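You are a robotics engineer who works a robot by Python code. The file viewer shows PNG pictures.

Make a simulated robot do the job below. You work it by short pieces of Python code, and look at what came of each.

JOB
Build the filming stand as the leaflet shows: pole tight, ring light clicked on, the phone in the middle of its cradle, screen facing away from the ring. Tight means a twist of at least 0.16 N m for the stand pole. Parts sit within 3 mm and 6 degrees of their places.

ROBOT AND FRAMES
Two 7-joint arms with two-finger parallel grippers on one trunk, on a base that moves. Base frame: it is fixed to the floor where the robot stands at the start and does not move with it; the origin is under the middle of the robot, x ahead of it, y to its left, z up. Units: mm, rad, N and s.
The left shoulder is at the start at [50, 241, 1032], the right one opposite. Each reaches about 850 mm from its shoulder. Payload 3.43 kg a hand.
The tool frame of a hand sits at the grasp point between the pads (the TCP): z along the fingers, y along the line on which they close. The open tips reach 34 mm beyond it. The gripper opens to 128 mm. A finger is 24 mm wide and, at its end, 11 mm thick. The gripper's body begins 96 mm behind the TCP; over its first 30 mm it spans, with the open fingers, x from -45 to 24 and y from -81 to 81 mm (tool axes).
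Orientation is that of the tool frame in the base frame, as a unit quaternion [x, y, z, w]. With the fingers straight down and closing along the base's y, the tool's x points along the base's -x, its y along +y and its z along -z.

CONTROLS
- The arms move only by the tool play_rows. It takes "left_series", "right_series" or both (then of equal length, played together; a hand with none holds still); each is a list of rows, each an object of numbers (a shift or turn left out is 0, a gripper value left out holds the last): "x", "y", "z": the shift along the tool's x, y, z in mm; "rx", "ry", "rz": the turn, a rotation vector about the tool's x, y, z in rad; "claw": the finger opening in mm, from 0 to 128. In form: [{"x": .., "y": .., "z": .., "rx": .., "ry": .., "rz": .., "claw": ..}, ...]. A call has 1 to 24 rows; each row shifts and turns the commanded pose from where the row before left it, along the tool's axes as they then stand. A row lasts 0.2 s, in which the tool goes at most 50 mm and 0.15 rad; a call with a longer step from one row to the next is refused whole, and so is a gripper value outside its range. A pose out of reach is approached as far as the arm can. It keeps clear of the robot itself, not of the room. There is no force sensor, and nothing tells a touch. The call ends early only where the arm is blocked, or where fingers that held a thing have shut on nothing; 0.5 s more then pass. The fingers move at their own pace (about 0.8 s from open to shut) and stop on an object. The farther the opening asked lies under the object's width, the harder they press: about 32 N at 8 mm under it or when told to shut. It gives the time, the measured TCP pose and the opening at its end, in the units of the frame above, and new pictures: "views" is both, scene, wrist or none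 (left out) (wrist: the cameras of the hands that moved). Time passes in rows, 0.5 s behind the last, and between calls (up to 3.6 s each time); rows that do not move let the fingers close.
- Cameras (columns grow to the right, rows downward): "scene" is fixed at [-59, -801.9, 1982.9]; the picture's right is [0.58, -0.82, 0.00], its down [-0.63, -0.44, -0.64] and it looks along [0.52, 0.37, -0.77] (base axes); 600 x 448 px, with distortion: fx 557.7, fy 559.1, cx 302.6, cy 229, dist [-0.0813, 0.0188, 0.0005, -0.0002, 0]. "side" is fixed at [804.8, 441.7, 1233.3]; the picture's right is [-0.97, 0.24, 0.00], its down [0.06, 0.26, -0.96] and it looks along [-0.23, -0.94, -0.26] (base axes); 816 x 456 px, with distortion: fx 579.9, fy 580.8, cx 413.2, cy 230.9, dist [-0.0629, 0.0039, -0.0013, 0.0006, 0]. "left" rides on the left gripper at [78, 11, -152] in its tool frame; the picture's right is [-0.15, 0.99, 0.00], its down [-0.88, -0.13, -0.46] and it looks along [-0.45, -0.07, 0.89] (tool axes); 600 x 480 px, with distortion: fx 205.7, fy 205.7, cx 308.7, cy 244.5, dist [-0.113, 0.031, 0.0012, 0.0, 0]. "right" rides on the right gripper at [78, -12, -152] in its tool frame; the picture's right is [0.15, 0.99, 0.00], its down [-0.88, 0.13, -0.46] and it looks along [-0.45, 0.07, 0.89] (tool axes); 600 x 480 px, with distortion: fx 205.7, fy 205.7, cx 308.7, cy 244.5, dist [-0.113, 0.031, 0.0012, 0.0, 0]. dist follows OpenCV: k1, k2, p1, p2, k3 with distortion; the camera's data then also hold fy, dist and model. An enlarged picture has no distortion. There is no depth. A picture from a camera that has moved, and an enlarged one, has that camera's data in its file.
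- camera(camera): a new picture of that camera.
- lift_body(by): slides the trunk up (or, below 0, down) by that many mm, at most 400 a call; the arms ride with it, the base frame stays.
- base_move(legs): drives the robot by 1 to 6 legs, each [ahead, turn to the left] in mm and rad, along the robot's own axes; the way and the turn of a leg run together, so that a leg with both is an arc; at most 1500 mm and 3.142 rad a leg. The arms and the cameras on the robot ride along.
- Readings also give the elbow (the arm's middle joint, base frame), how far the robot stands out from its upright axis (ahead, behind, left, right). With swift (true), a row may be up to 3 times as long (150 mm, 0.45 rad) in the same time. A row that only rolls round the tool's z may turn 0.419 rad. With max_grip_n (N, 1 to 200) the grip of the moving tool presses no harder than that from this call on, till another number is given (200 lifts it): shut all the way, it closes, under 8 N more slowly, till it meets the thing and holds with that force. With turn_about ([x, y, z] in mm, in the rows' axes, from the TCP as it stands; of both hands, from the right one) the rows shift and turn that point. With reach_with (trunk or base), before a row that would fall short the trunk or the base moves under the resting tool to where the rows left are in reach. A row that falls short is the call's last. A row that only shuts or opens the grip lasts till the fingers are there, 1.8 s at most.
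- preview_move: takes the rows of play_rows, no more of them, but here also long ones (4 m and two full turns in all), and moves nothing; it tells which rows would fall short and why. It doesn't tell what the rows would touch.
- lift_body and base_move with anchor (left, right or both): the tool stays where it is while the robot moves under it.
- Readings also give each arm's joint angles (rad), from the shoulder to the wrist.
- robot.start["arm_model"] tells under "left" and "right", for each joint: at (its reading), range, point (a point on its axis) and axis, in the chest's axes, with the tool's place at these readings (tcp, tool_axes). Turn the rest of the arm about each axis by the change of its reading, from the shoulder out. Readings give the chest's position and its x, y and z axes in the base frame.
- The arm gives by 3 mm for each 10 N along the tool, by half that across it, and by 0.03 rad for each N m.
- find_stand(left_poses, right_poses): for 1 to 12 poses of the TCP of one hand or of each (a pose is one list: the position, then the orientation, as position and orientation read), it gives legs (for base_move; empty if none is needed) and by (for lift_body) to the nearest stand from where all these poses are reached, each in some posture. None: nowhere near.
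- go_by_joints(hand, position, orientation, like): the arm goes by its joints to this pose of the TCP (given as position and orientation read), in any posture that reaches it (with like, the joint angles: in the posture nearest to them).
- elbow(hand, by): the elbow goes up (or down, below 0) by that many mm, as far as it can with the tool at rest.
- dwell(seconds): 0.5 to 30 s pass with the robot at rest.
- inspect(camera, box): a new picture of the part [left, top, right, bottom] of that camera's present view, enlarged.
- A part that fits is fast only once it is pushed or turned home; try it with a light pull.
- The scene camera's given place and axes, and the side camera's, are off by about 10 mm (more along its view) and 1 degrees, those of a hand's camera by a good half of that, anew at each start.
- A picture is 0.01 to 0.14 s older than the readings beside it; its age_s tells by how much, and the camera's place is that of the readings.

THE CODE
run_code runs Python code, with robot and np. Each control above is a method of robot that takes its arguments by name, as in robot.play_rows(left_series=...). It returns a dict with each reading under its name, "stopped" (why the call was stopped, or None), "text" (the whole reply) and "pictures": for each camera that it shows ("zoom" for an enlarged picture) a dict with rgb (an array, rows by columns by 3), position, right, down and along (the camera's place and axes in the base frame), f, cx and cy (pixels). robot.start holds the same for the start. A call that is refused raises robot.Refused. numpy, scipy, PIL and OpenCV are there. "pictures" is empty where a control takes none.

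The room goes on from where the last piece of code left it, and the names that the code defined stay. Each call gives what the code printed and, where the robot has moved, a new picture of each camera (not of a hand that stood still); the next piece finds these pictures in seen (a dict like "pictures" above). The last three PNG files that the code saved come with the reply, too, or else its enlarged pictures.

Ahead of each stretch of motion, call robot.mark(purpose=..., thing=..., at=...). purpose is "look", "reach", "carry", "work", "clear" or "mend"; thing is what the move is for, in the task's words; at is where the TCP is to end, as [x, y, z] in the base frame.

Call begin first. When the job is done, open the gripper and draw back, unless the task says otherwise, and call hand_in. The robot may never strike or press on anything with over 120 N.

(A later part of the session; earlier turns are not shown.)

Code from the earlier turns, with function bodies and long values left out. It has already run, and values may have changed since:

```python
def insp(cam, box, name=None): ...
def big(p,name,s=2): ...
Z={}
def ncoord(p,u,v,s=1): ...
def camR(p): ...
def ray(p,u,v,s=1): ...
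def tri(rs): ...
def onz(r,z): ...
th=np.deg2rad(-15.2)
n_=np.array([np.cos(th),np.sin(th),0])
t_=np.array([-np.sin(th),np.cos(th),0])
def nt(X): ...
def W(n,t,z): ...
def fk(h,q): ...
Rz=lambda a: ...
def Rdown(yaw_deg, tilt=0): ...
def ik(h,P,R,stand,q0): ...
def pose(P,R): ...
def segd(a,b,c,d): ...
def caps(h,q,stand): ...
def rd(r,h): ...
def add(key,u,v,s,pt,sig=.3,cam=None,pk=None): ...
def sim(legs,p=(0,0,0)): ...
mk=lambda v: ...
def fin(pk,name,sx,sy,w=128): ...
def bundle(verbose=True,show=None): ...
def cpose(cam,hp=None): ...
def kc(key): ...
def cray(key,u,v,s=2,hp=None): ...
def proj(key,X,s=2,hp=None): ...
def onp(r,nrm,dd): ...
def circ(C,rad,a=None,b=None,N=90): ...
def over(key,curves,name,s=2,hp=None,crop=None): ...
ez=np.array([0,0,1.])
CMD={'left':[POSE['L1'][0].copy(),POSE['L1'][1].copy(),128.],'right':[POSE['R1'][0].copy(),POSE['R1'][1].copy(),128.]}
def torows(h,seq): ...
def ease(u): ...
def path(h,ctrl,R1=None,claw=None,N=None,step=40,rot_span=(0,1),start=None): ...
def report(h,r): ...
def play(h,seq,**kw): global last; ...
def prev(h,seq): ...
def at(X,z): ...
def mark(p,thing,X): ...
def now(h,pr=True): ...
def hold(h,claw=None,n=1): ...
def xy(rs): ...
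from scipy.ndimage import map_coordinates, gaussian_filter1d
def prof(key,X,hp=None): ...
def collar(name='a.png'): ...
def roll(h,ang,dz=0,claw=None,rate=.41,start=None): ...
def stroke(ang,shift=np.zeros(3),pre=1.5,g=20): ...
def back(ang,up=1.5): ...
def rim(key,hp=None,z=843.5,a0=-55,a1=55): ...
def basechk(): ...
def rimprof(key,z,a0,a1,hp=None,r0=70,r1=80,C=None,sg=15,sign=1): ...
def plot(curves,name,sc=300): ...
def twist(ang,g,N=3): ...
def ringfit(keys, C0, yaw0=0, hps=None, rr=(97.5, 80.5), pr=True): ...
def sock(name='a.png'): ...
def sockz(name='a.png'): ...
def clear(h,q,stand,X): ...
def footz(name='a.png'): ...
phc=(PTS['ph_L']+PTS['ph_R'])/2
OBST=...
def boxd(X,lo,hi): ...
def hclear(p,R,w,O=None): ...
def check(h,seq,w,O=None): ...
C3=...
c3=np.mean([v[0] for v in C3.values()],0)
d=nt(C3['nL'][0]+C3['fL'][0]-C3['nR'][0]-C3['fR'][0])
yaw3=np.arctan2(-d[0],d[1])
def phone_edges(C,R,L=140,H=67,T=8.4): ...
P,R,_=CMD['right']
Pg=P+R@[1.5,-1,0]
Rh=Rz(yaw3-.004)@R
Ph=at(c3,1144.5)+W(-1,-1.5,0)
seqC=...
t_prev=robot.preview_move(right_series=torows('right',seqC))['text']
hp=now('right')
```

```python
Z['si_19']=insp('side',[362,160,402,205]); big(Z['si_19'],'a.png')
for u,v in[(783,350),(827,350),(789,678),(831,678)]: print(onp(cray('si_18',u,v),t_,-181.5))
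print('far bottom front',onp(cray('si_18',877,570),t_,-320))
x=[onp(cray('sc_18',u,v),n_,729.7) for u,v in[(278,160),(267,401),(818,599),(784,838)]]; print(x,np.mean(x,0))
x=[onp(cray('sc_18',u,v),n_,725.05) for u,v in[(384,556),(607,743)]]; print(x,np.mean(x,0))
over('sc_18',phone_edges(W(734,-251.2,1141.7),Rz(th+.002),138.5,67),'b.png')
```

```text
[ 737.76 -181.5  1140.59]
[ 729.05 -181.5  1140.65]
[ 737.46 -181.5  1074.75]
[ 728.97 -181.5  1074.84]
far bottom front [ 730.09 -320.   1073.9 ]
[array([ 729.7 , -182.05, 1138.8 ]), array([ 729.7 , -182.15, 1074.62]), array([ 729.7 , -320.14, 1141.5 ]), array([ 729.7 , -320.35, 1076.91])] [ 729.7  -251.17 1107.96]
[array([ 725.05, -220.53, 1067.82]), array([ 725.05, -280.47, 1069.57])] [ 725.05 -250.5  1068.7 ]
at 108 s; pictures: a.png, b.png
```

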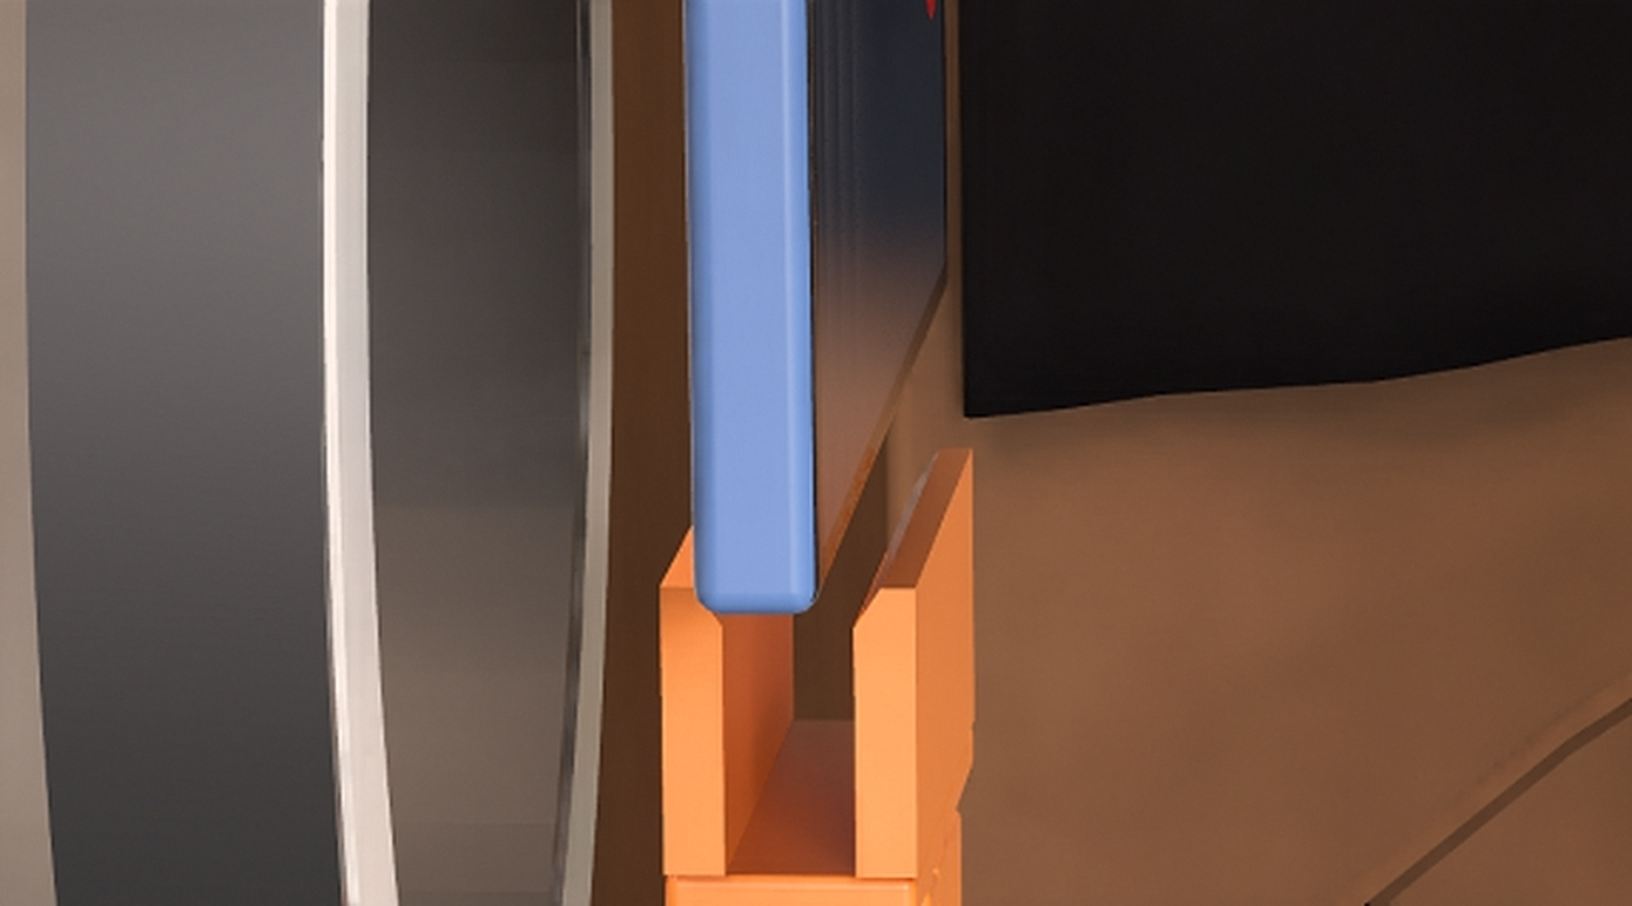

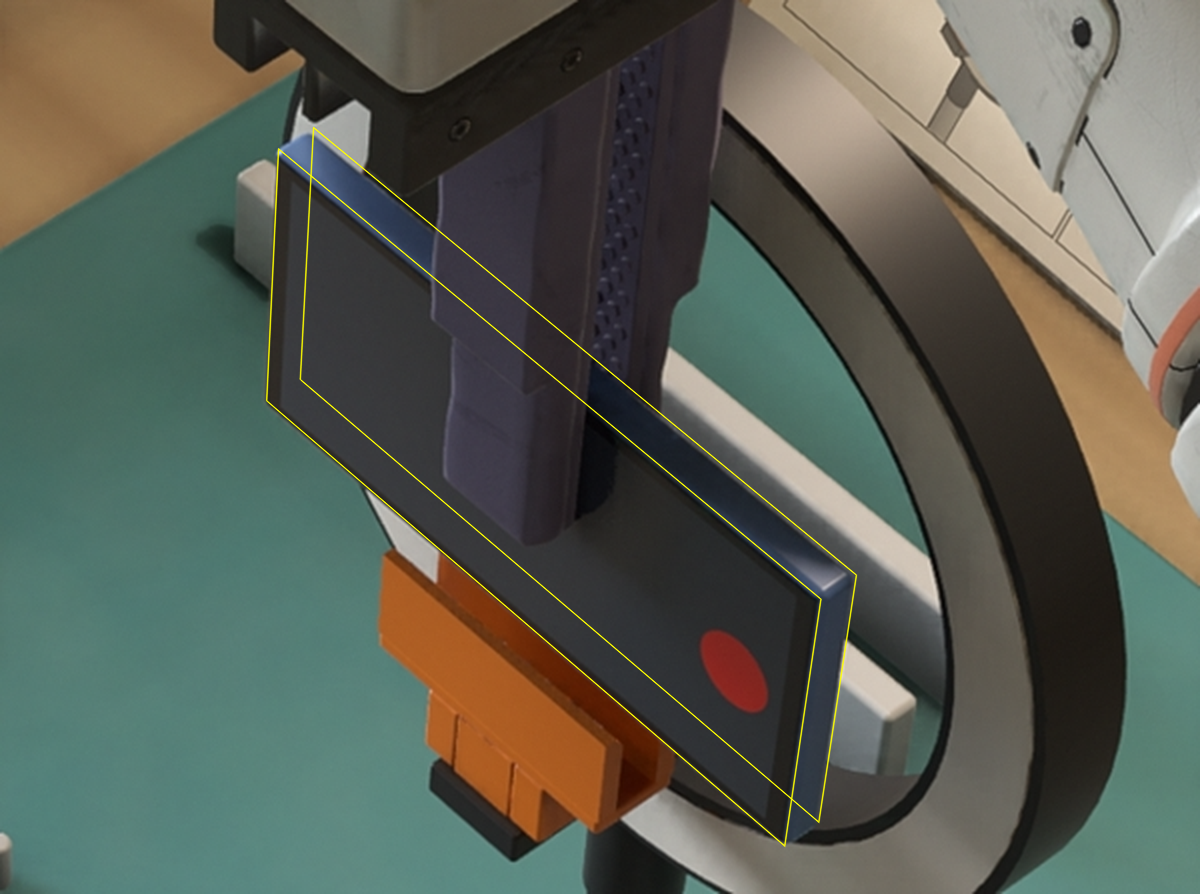

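```python
P,R,_=CMD['right']; P1=P+W(.7,.6,0); R1=Rz(-.005)@R
seq=path('right',[P1-3*ez],R1,N=2); seq+=path('right',[P1-28*ez],N=6,start=[P1-3*ez,R1,0])
mark('carry','phone',seq[-1][0]); play('right',seq); hp=now('right')
def phz():
    Z['si_20']=insp('side',[362,150,402,222]); big(Z['si_20'],'a.png')
    Z['sc_20']=insp('scene',[305,182,400,257]); big(Z['sc_20'],'b.png')
    zs=np.arange(1040,1060,.05); g=np.mean([prof('si_20',W(n,-181.8,0)+zs[:,None]*ez) for n in np.linspace(733,736,9)],0); d=gaussian_filter1d(g[:,2]-g[:,0],4,order=1); print('phone bottom z',zs[d.argmax()].round(2))
phz()
```

```text
right t 109.8 cmd [ 734.25 -251.4  1116.5 ] meas-cmd [-0.21  1.72  2.3 ] rot mrad [-2.8   0.38 -1.05] w 8.4 q [2.089, 0.426, -1.56, 1.745, 2.08, -1.705, -0.215] stopped None
["right joints allow a turn about the tool's z of: [3.84, -2.793]"]
by cam: meas-cmd [ 0.63 -0.15  1.32] [-2.52 -1.15 -1.15]
phone bottom z 1047.45
at 110 s; pictures: scene, right, side, a.png, b.png
```

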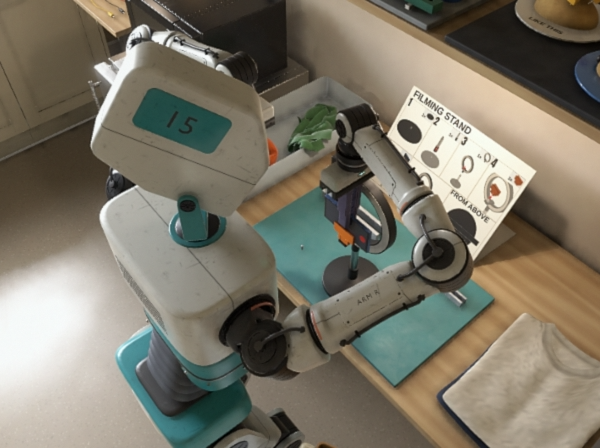

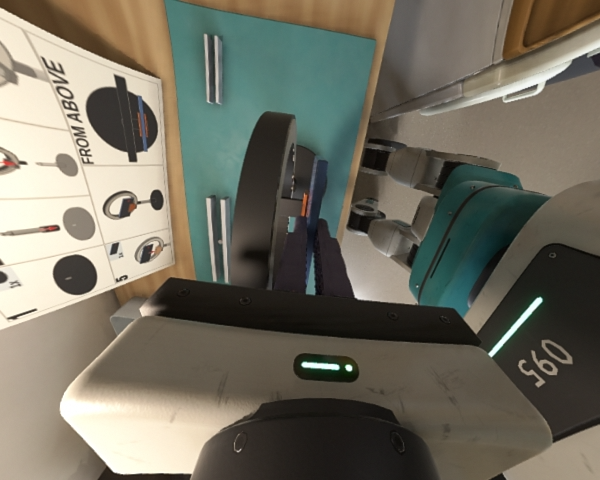

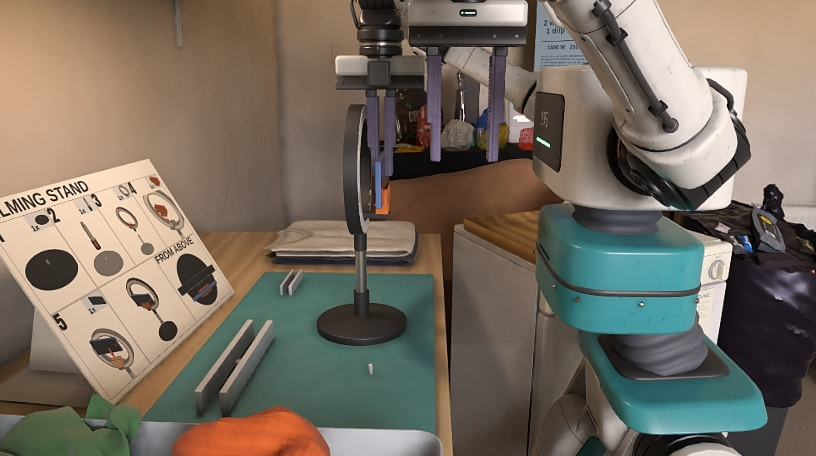

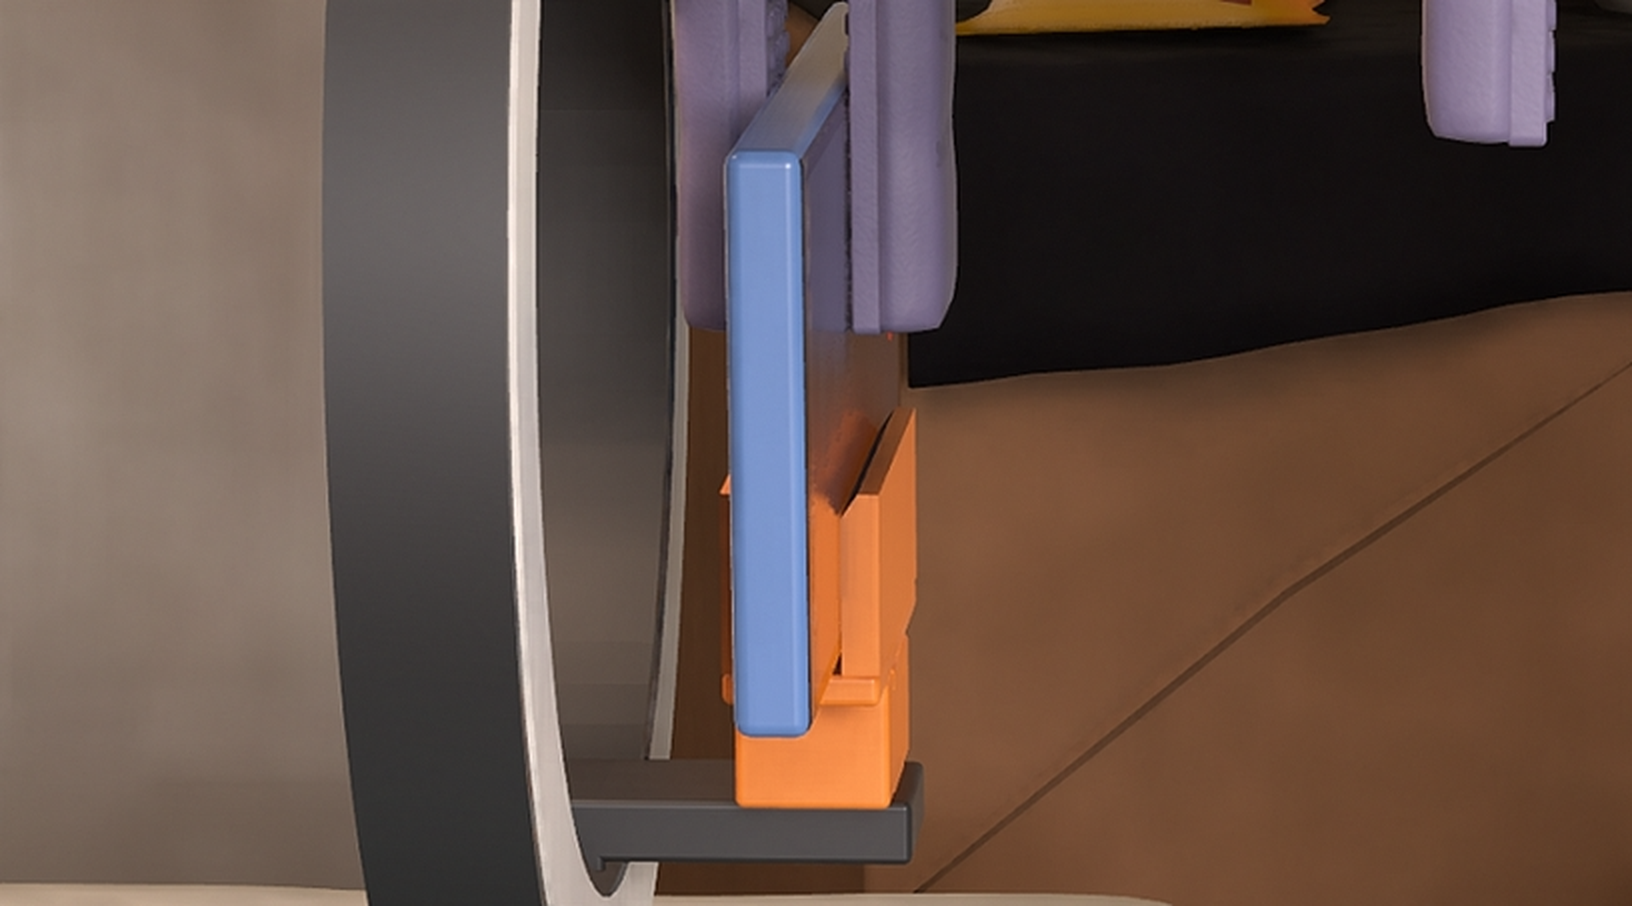

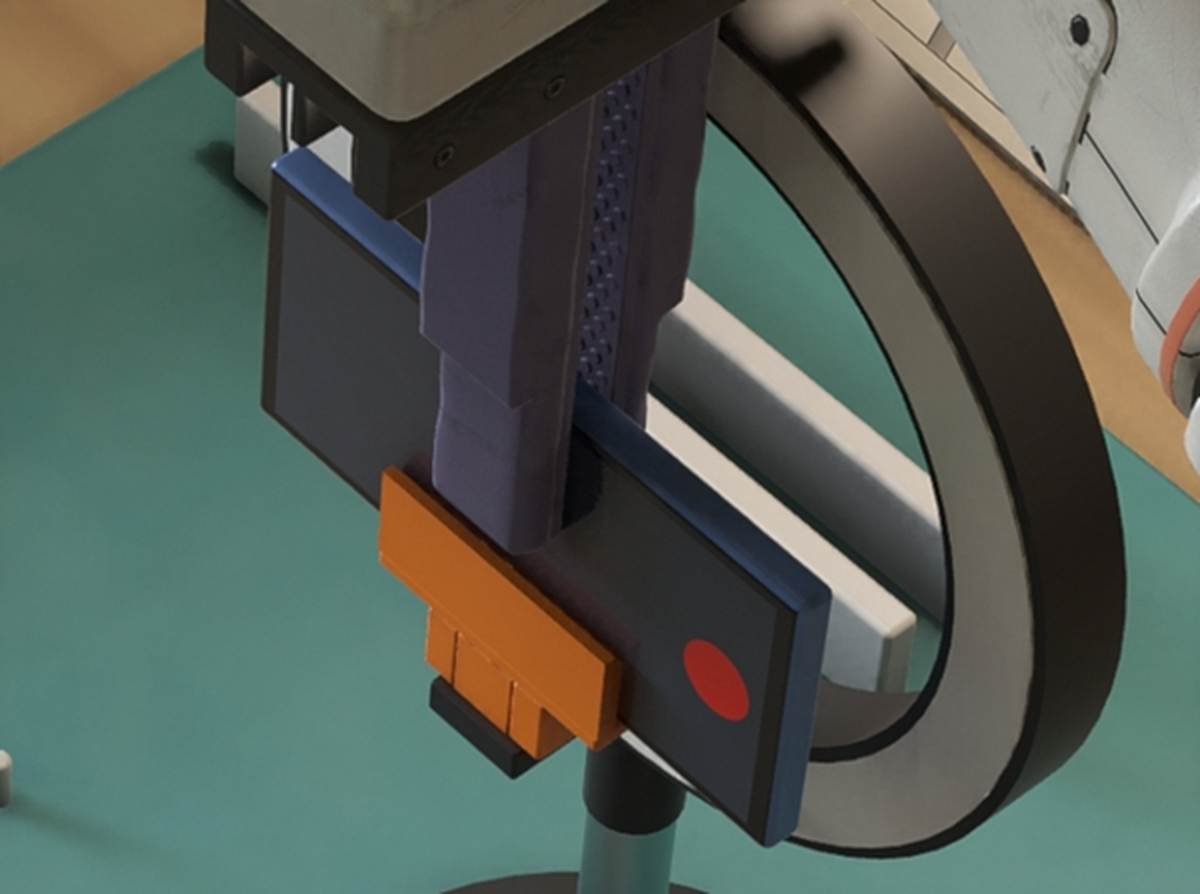

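```python
P=CMD['right'][0]-3.5*ez
mark('work','phone',P); play('right',path('right',[P],N=2)); hp=now('right'); phz()
Z['si_21']=insp('side',[350,92,400,135]); big(Z['si_21'],'c.png')
```

```text
right t 110.3 cmd [ 734.25 -251.4  1113.  ] meas-cmd [-0.    0.95  4.7 ] rot mrad [-1.59 -1.21 -1.05] w 8.4 q [2.086, 0.428, -1.56, 1.749, 2.077, -1.702, -0.213] stopped None
["right joints allow a turn about the tool's z of: [3.84, -2.793]"]
by cam: meas-cmd [-0.06  0.03  3.92] [ 0.3  -2.87 -2.44]
phone bottom z 1046.4
at 110 s; pictures: scene, side, a.png, b.png, c.png
```

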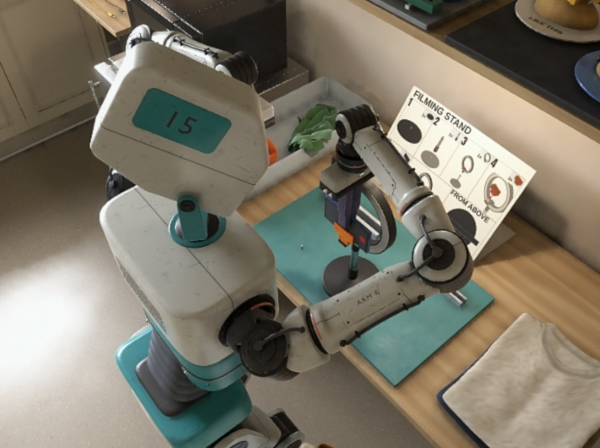

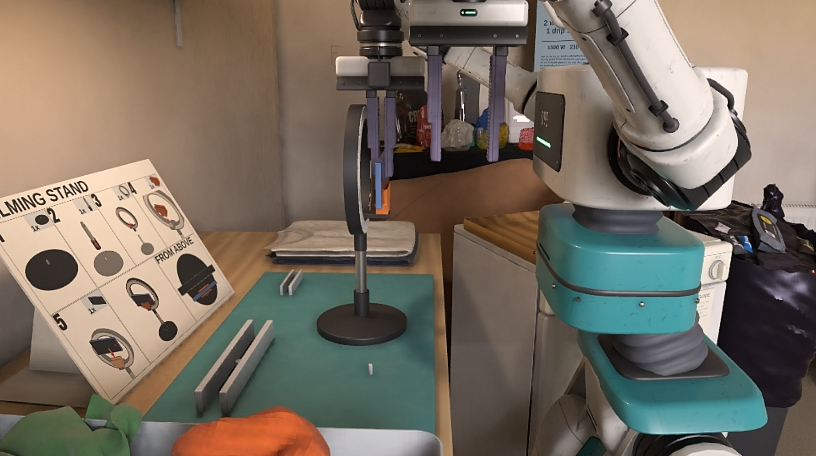

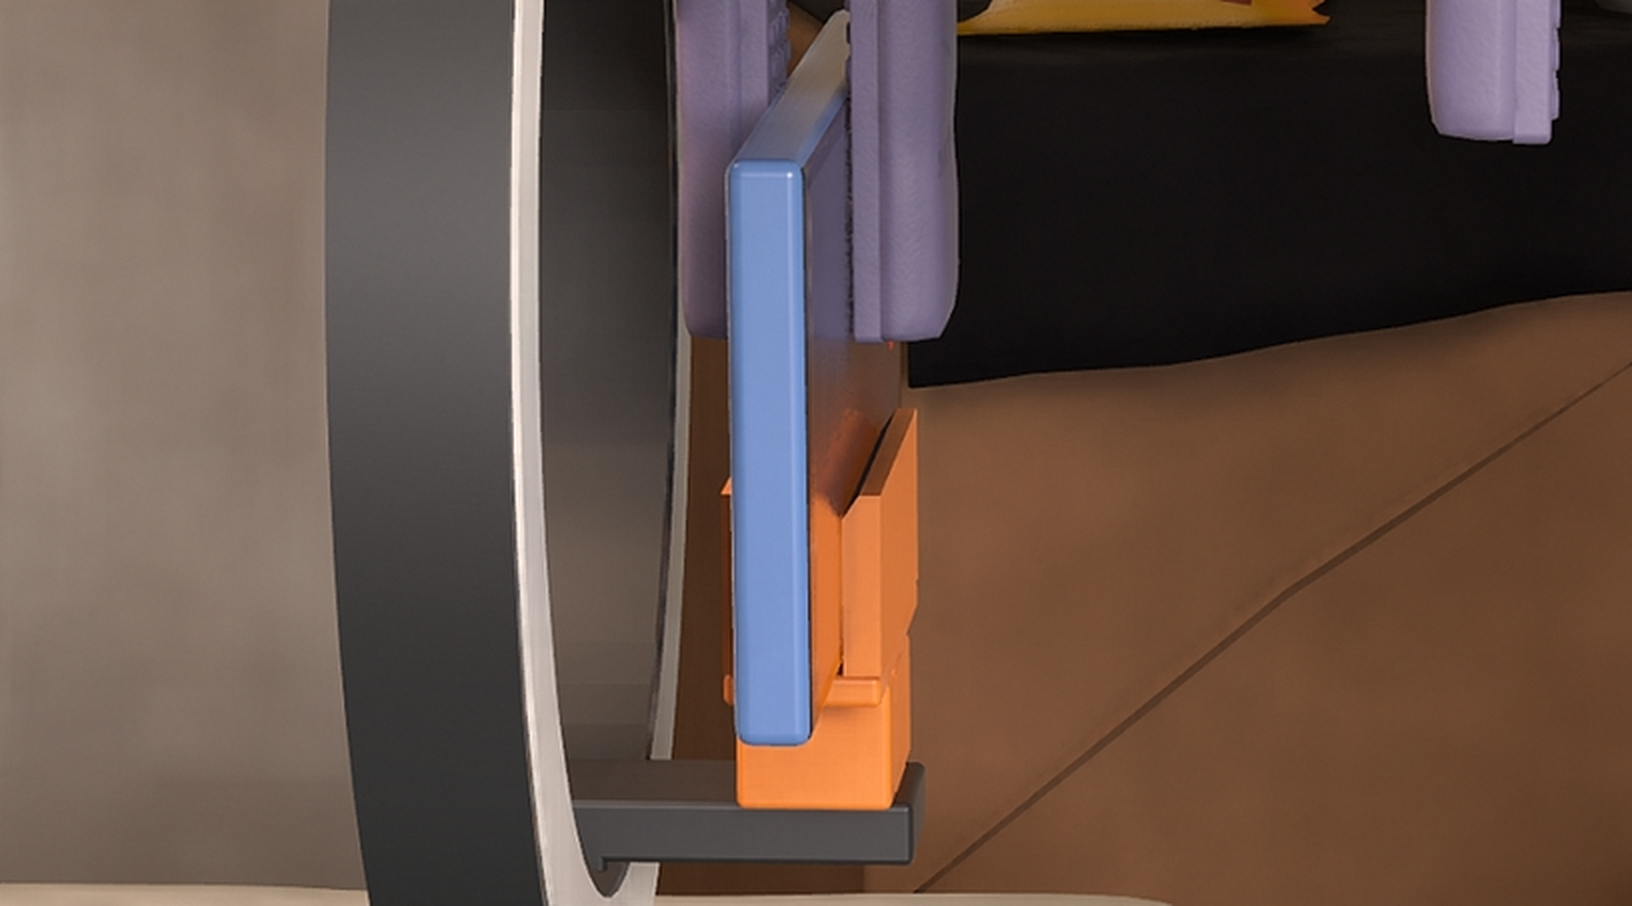

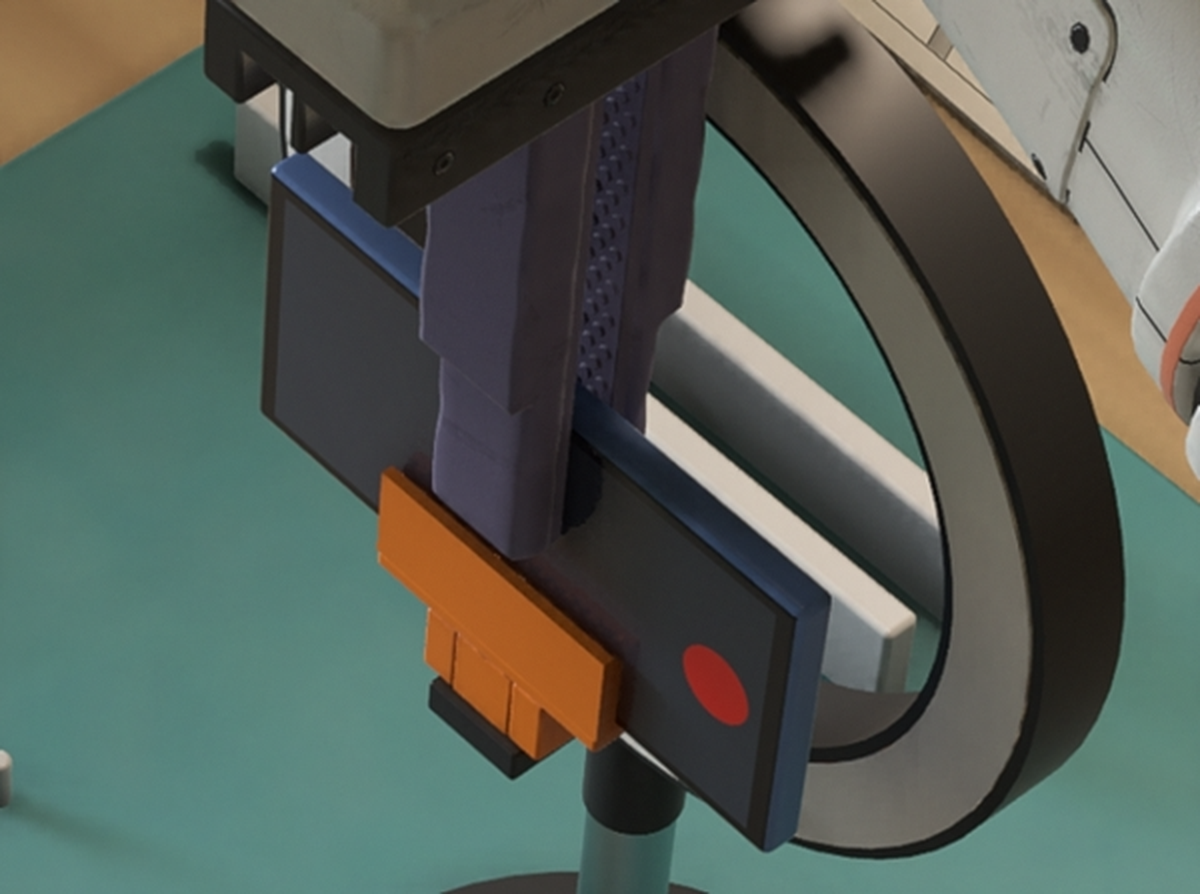

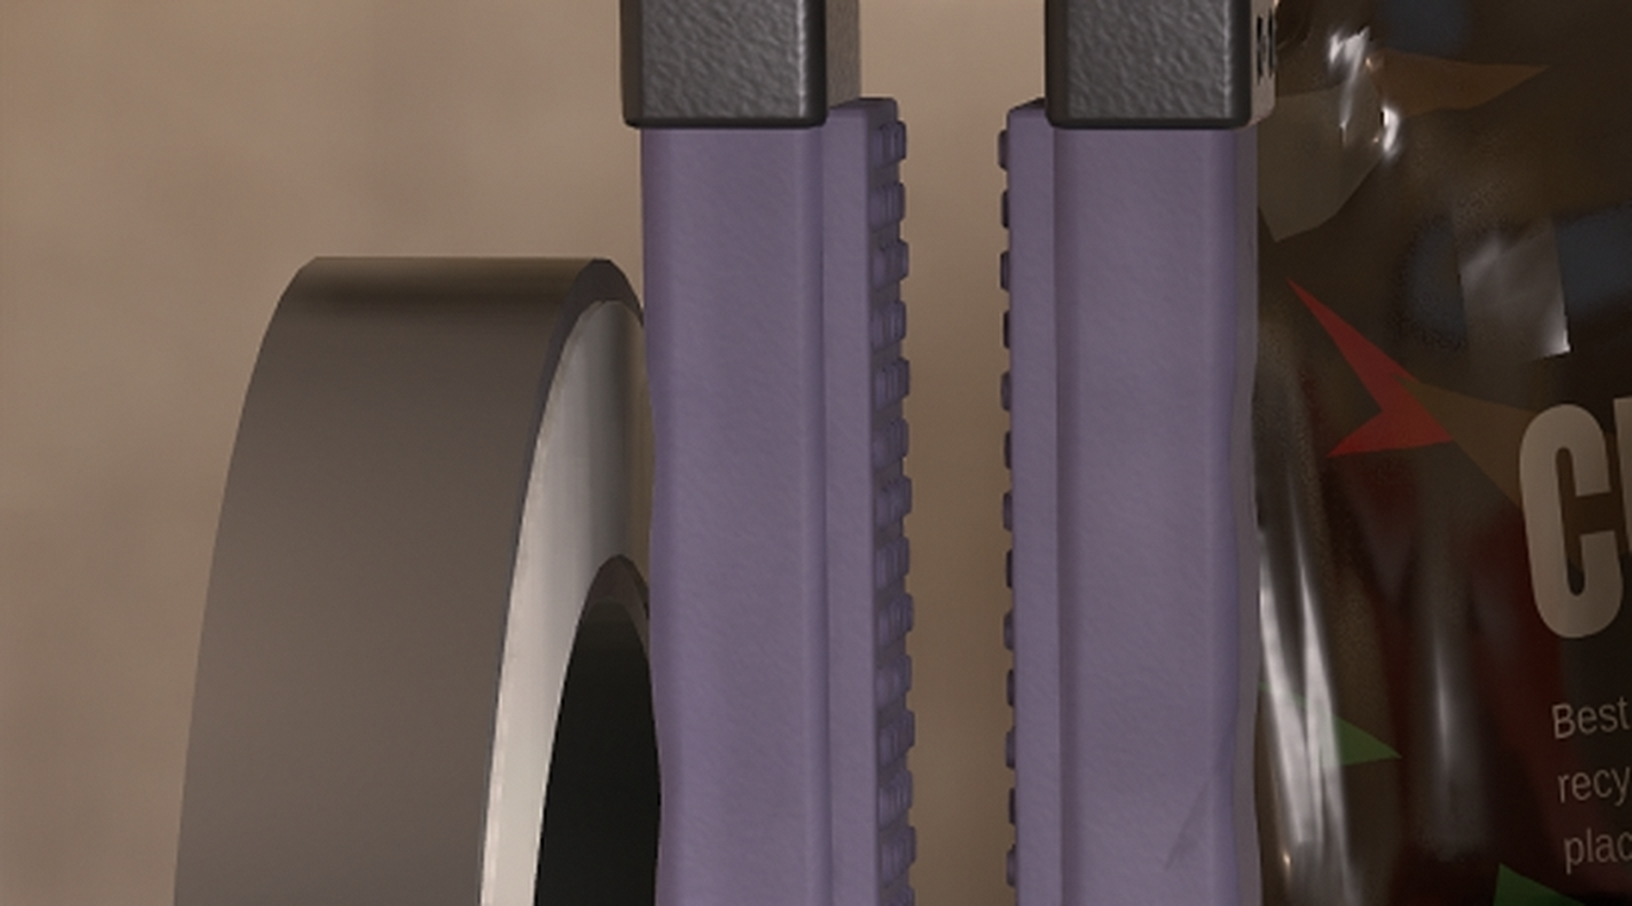

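```python
x=[onp(cray('sc_20',u,v),n_,730.1) for u,v in[(272,178),(262,411),(795,618),(762,849)]]; m=np.mean(x,0); print(m)
assert abs(m[1]+250.5)<1.5
P,R,_=CMD['right']; Pe=W(660,-370,1180); Pu=at(P,1151)
seq=path('right',[Pu],N=5); seq+=path('right',[Pu+W(0,0,25),W(690,-260,1185),Pe],step=35,start=[Pu,R,13])
seq[-3]=(seq[-3][0],seq[-3][1],50)
check('right',seq,13); t_prev=robot.preview_move(right_series=torows('right',seq))['text']; print(t_prev); assert 'every row' in t_prev
mark('clear','phone',Pe)
r=play('right',hold('right',13)); assert 11.5<r['right_width']<15
play('right',seq); phz()
Z['sc_f']=insp('scene',[285,160,425,310]); big(Z['sc_f'],'c.png')
```

```text
[ 730.1  -249.75 1079.75]
[ 734.25 -251.4  1118.78] hand 2.2 arm 110 ik 0.0 wrist [ 734. -251. 1355.]
[ 734.25 -251.4  1127.29] hand 2.2 arm 118 ik 0.0 wrist [ 734. -251. 1363.]
[ 734.25 -251.4  1136.71] hand 2.2 arm 126 ik 0.0 wrist [ 734. -251. 1373.]
[ 734.25 -251.4  1145.22] hand 2.2 arm 133 ik 0.0 wrist [ 734. -251. 1381.]
[ 734.25 -251.4  1151.  ] hand 2.2 arm 138 ik 0.0 wrist [ 734. -251. 1387.]
[ 726.46 -254.69 1167.16] hand 10.0 arm 154 ik 0.0 wrist [ 726. -255. 1403.]
[ 706.95 -271.01 1177.19] hand 29.5 arm 170 ik 0.0 wrist [ 707. -271. 1413.]
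[ 688.64 -296.97 1180.73] hand 47.8 arm 183 ik 0.0 wrist [ 689. -297. 1417.]
[ 674.75 -325.83 1181.31] hand 61.7 arm 194 ik 0.0 wrist [ 675. -326. 1417.]
[ 665.36 -351.85 1180.73] hand 71.3 arm 203 ik 0.0 wrist [ 665. -352. 1417.]
[ 660. -370. 1180.] hand 79.2 arm 210 ik 0.0 wrist [ 660. -370. 1416.]
every row is in reach
right t 111.3 cmd [ 734.25 -251.4  1113.  ] meas-cmd [0.18 1.83 0.8 ] rot mrad [-1.59 -1.21 -1.05] w 13.5 q [2.082, 0.429, -1.562, 1.756, 2.073, -1.696, -0.211] stopped None
["right joints allow a turn about the tool's z of: [3.84, -2.793]"]
right t 113.9 cmd [ 660. -370. 1180.] meas-cmd [0.64 1.83 0.8 ] rot mrad [ 2.05 -5.99  0.54] w 50.6 q [2.234, 0.808, -1.428, 1.983, 2.276, -1.908, -0.236] stopped None
["right joints allow a turn about the tool's z of: [3.665, -2.793]"]
phone bottom z 1046.45
at 114 s; pictures: scene, right, side, a.png, b.png, c.png
```

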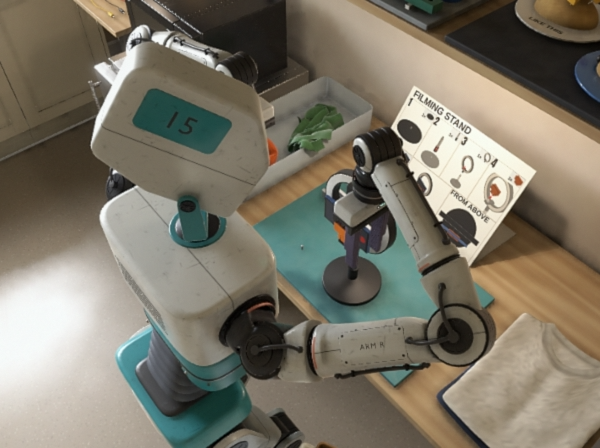

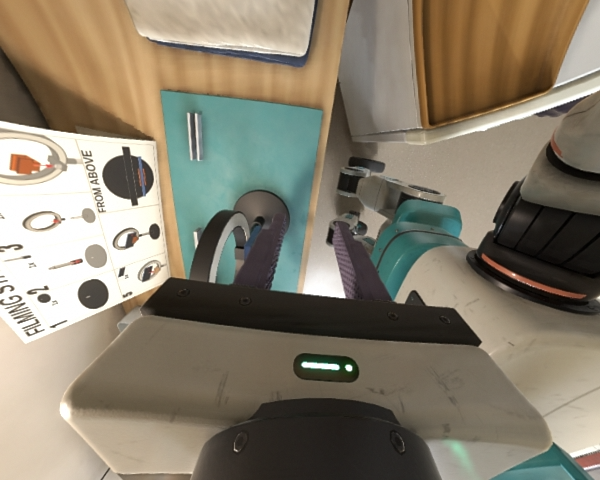

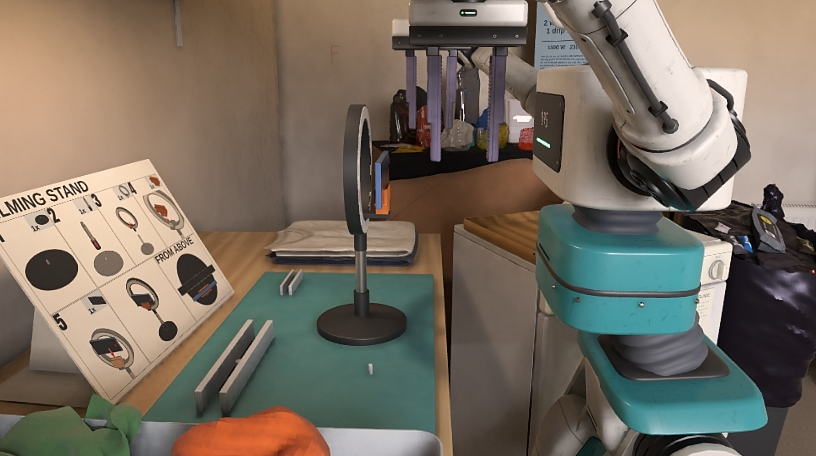

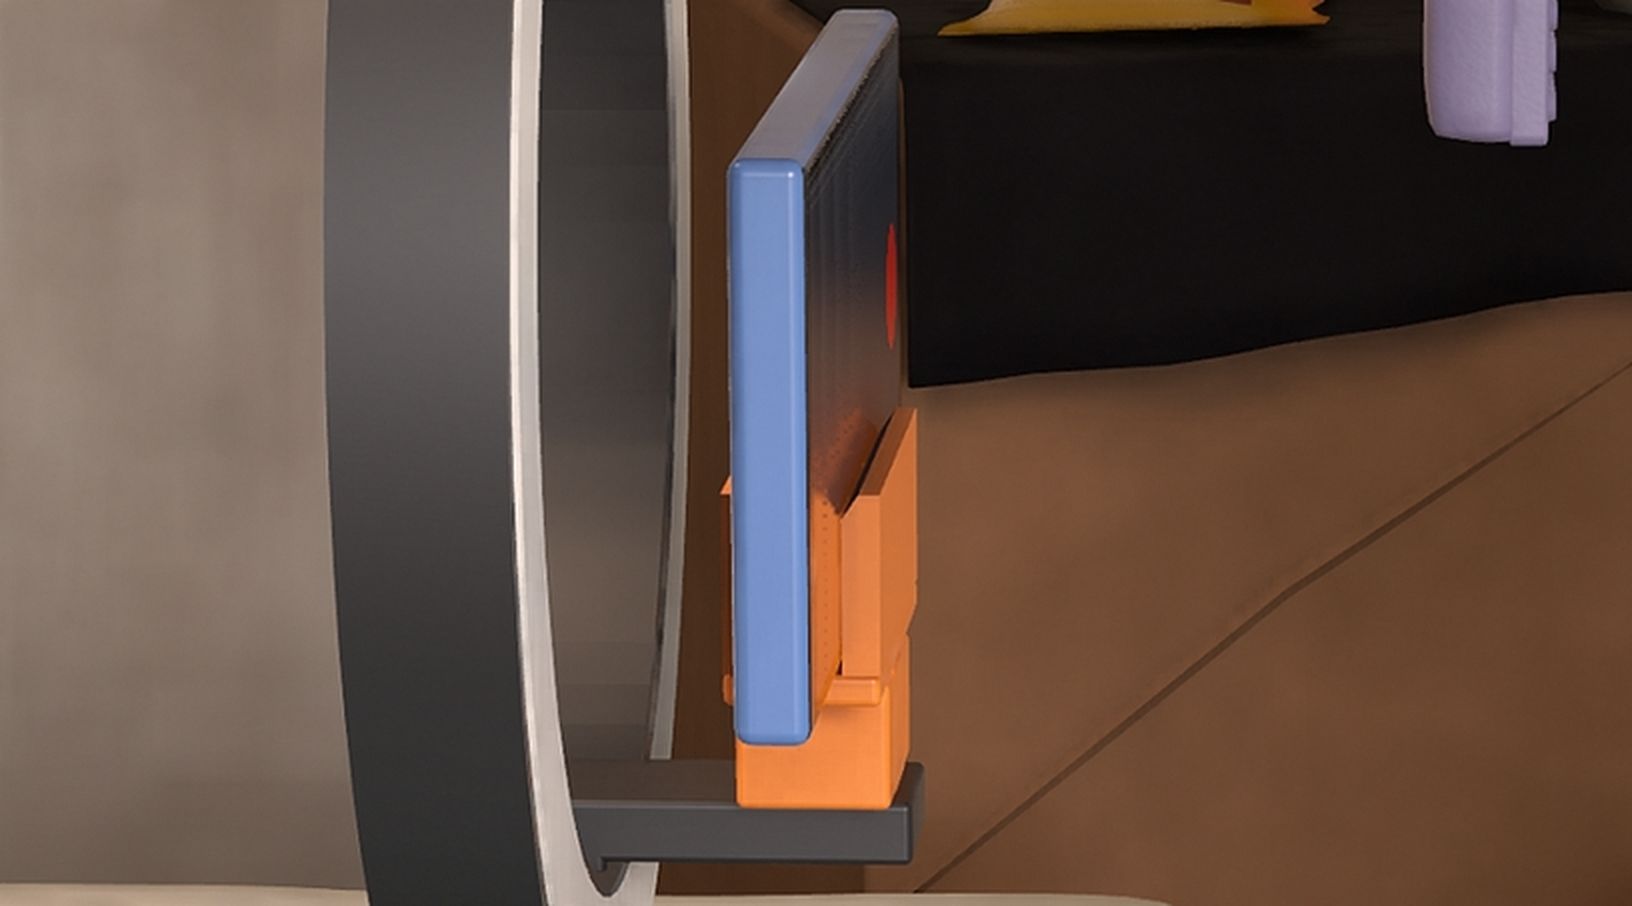

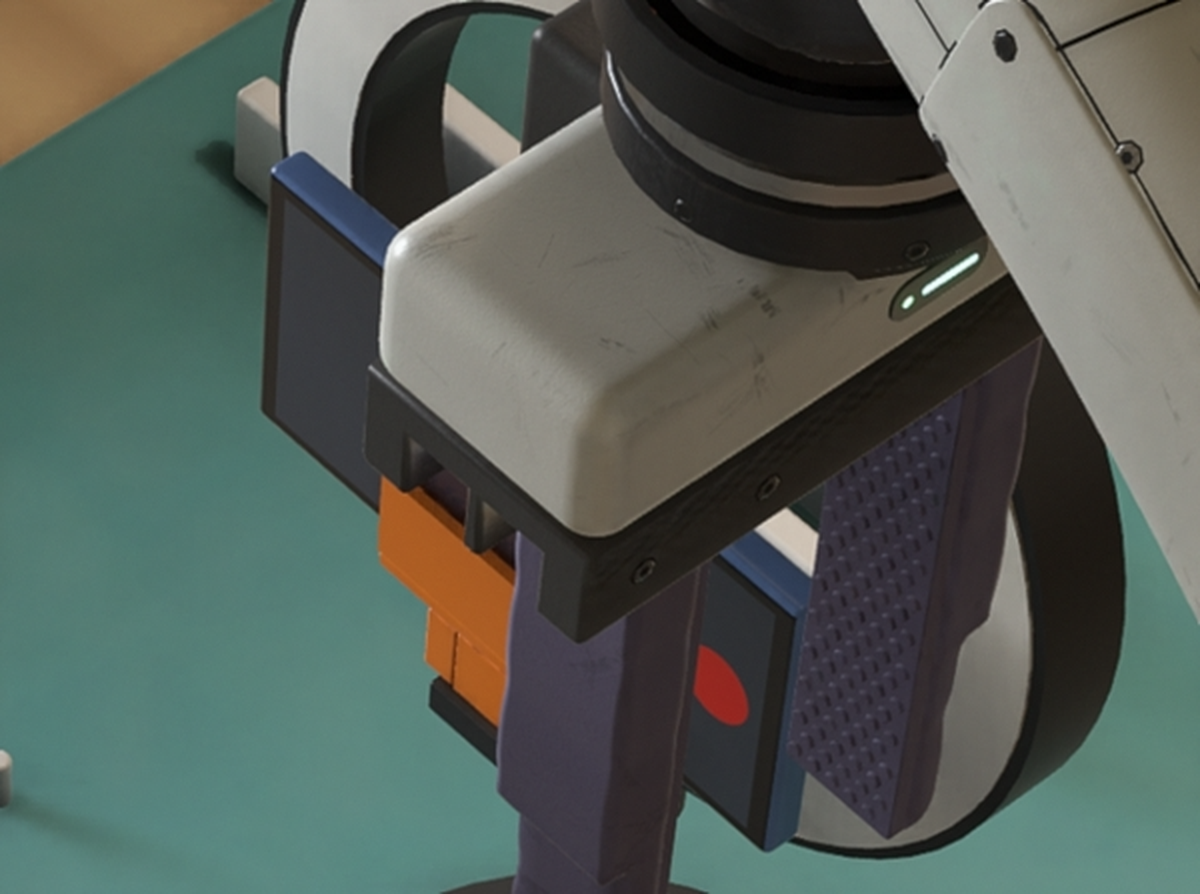

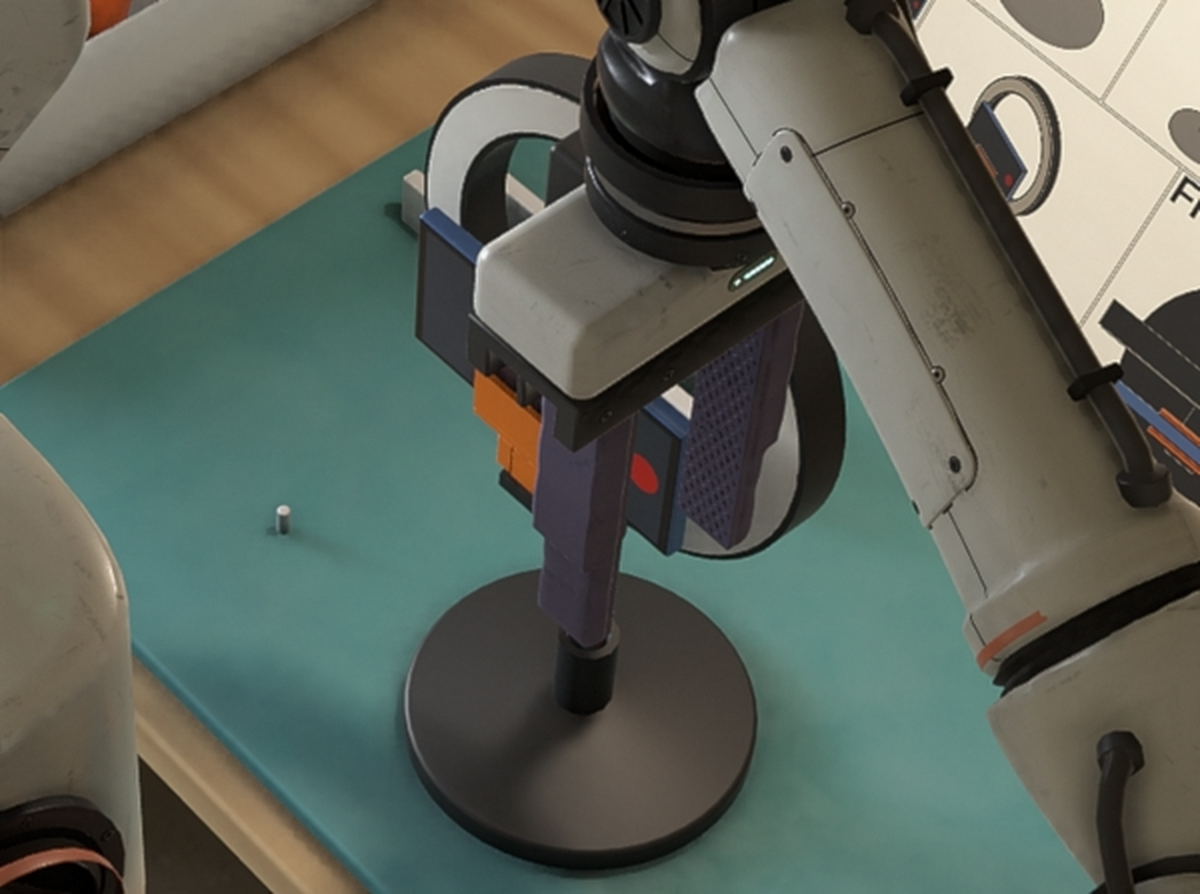

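```python
collar('a.png'); sockz('b.png'); big(insp('side',[290,95,440,355]),'c.png',1.6)
```

```text
collar bottom z 854.25
edge z 964.35
at 114 s; pictures: a.png, b.png, c.png
```

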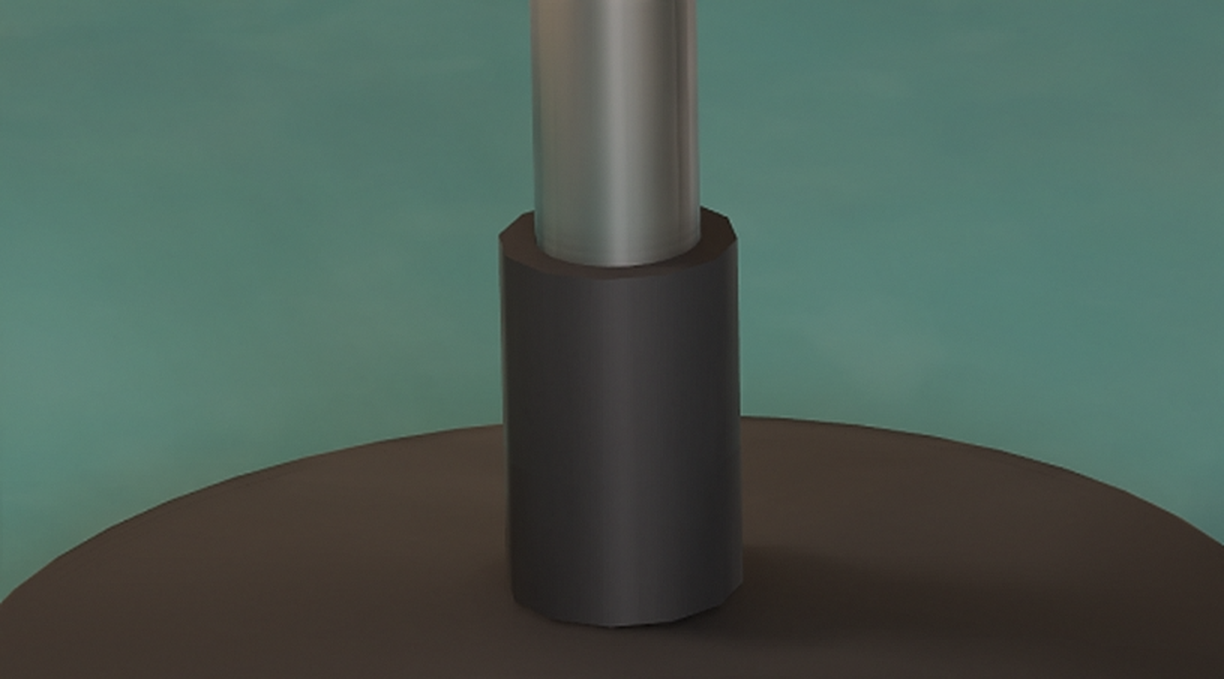

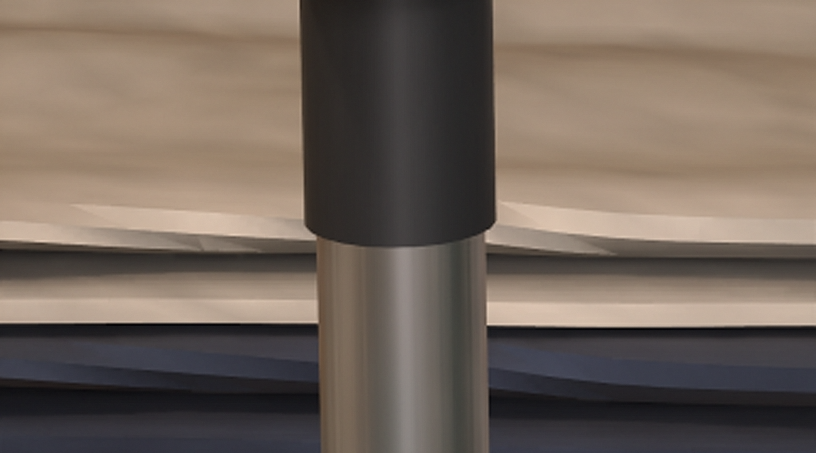

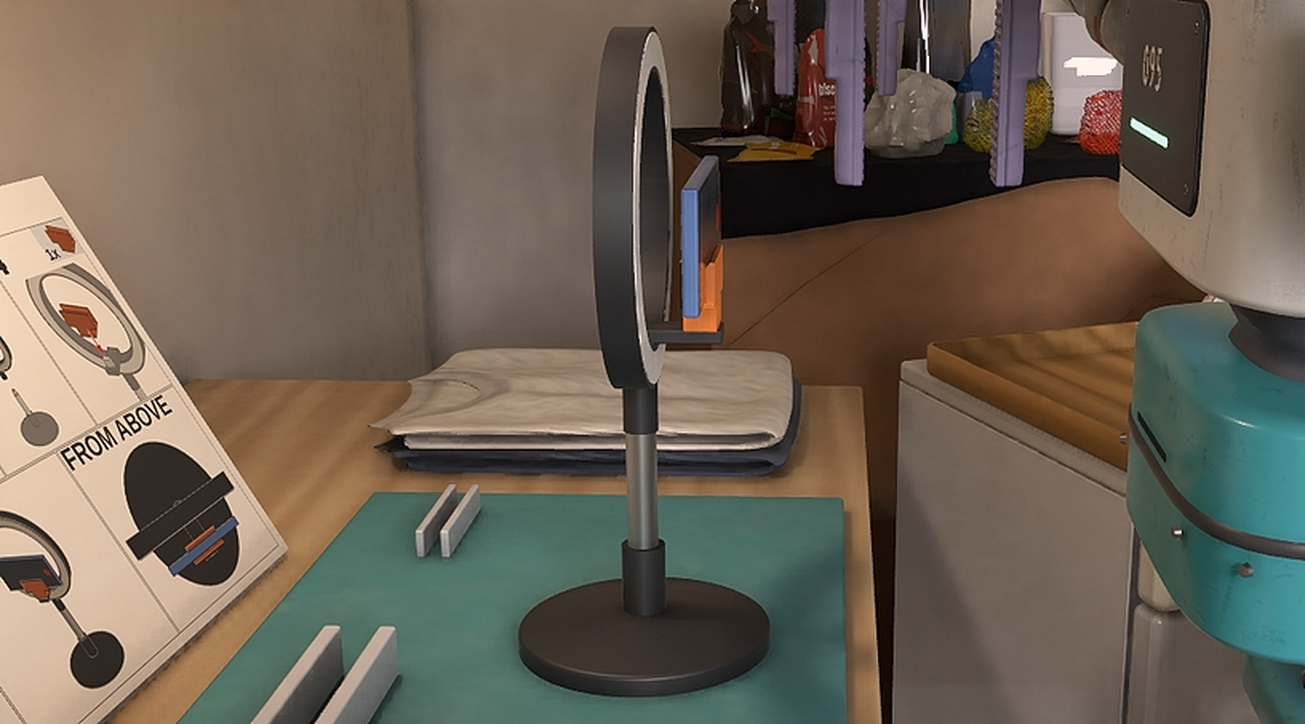

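Request:
hand_in()

```text
Handed in.
```

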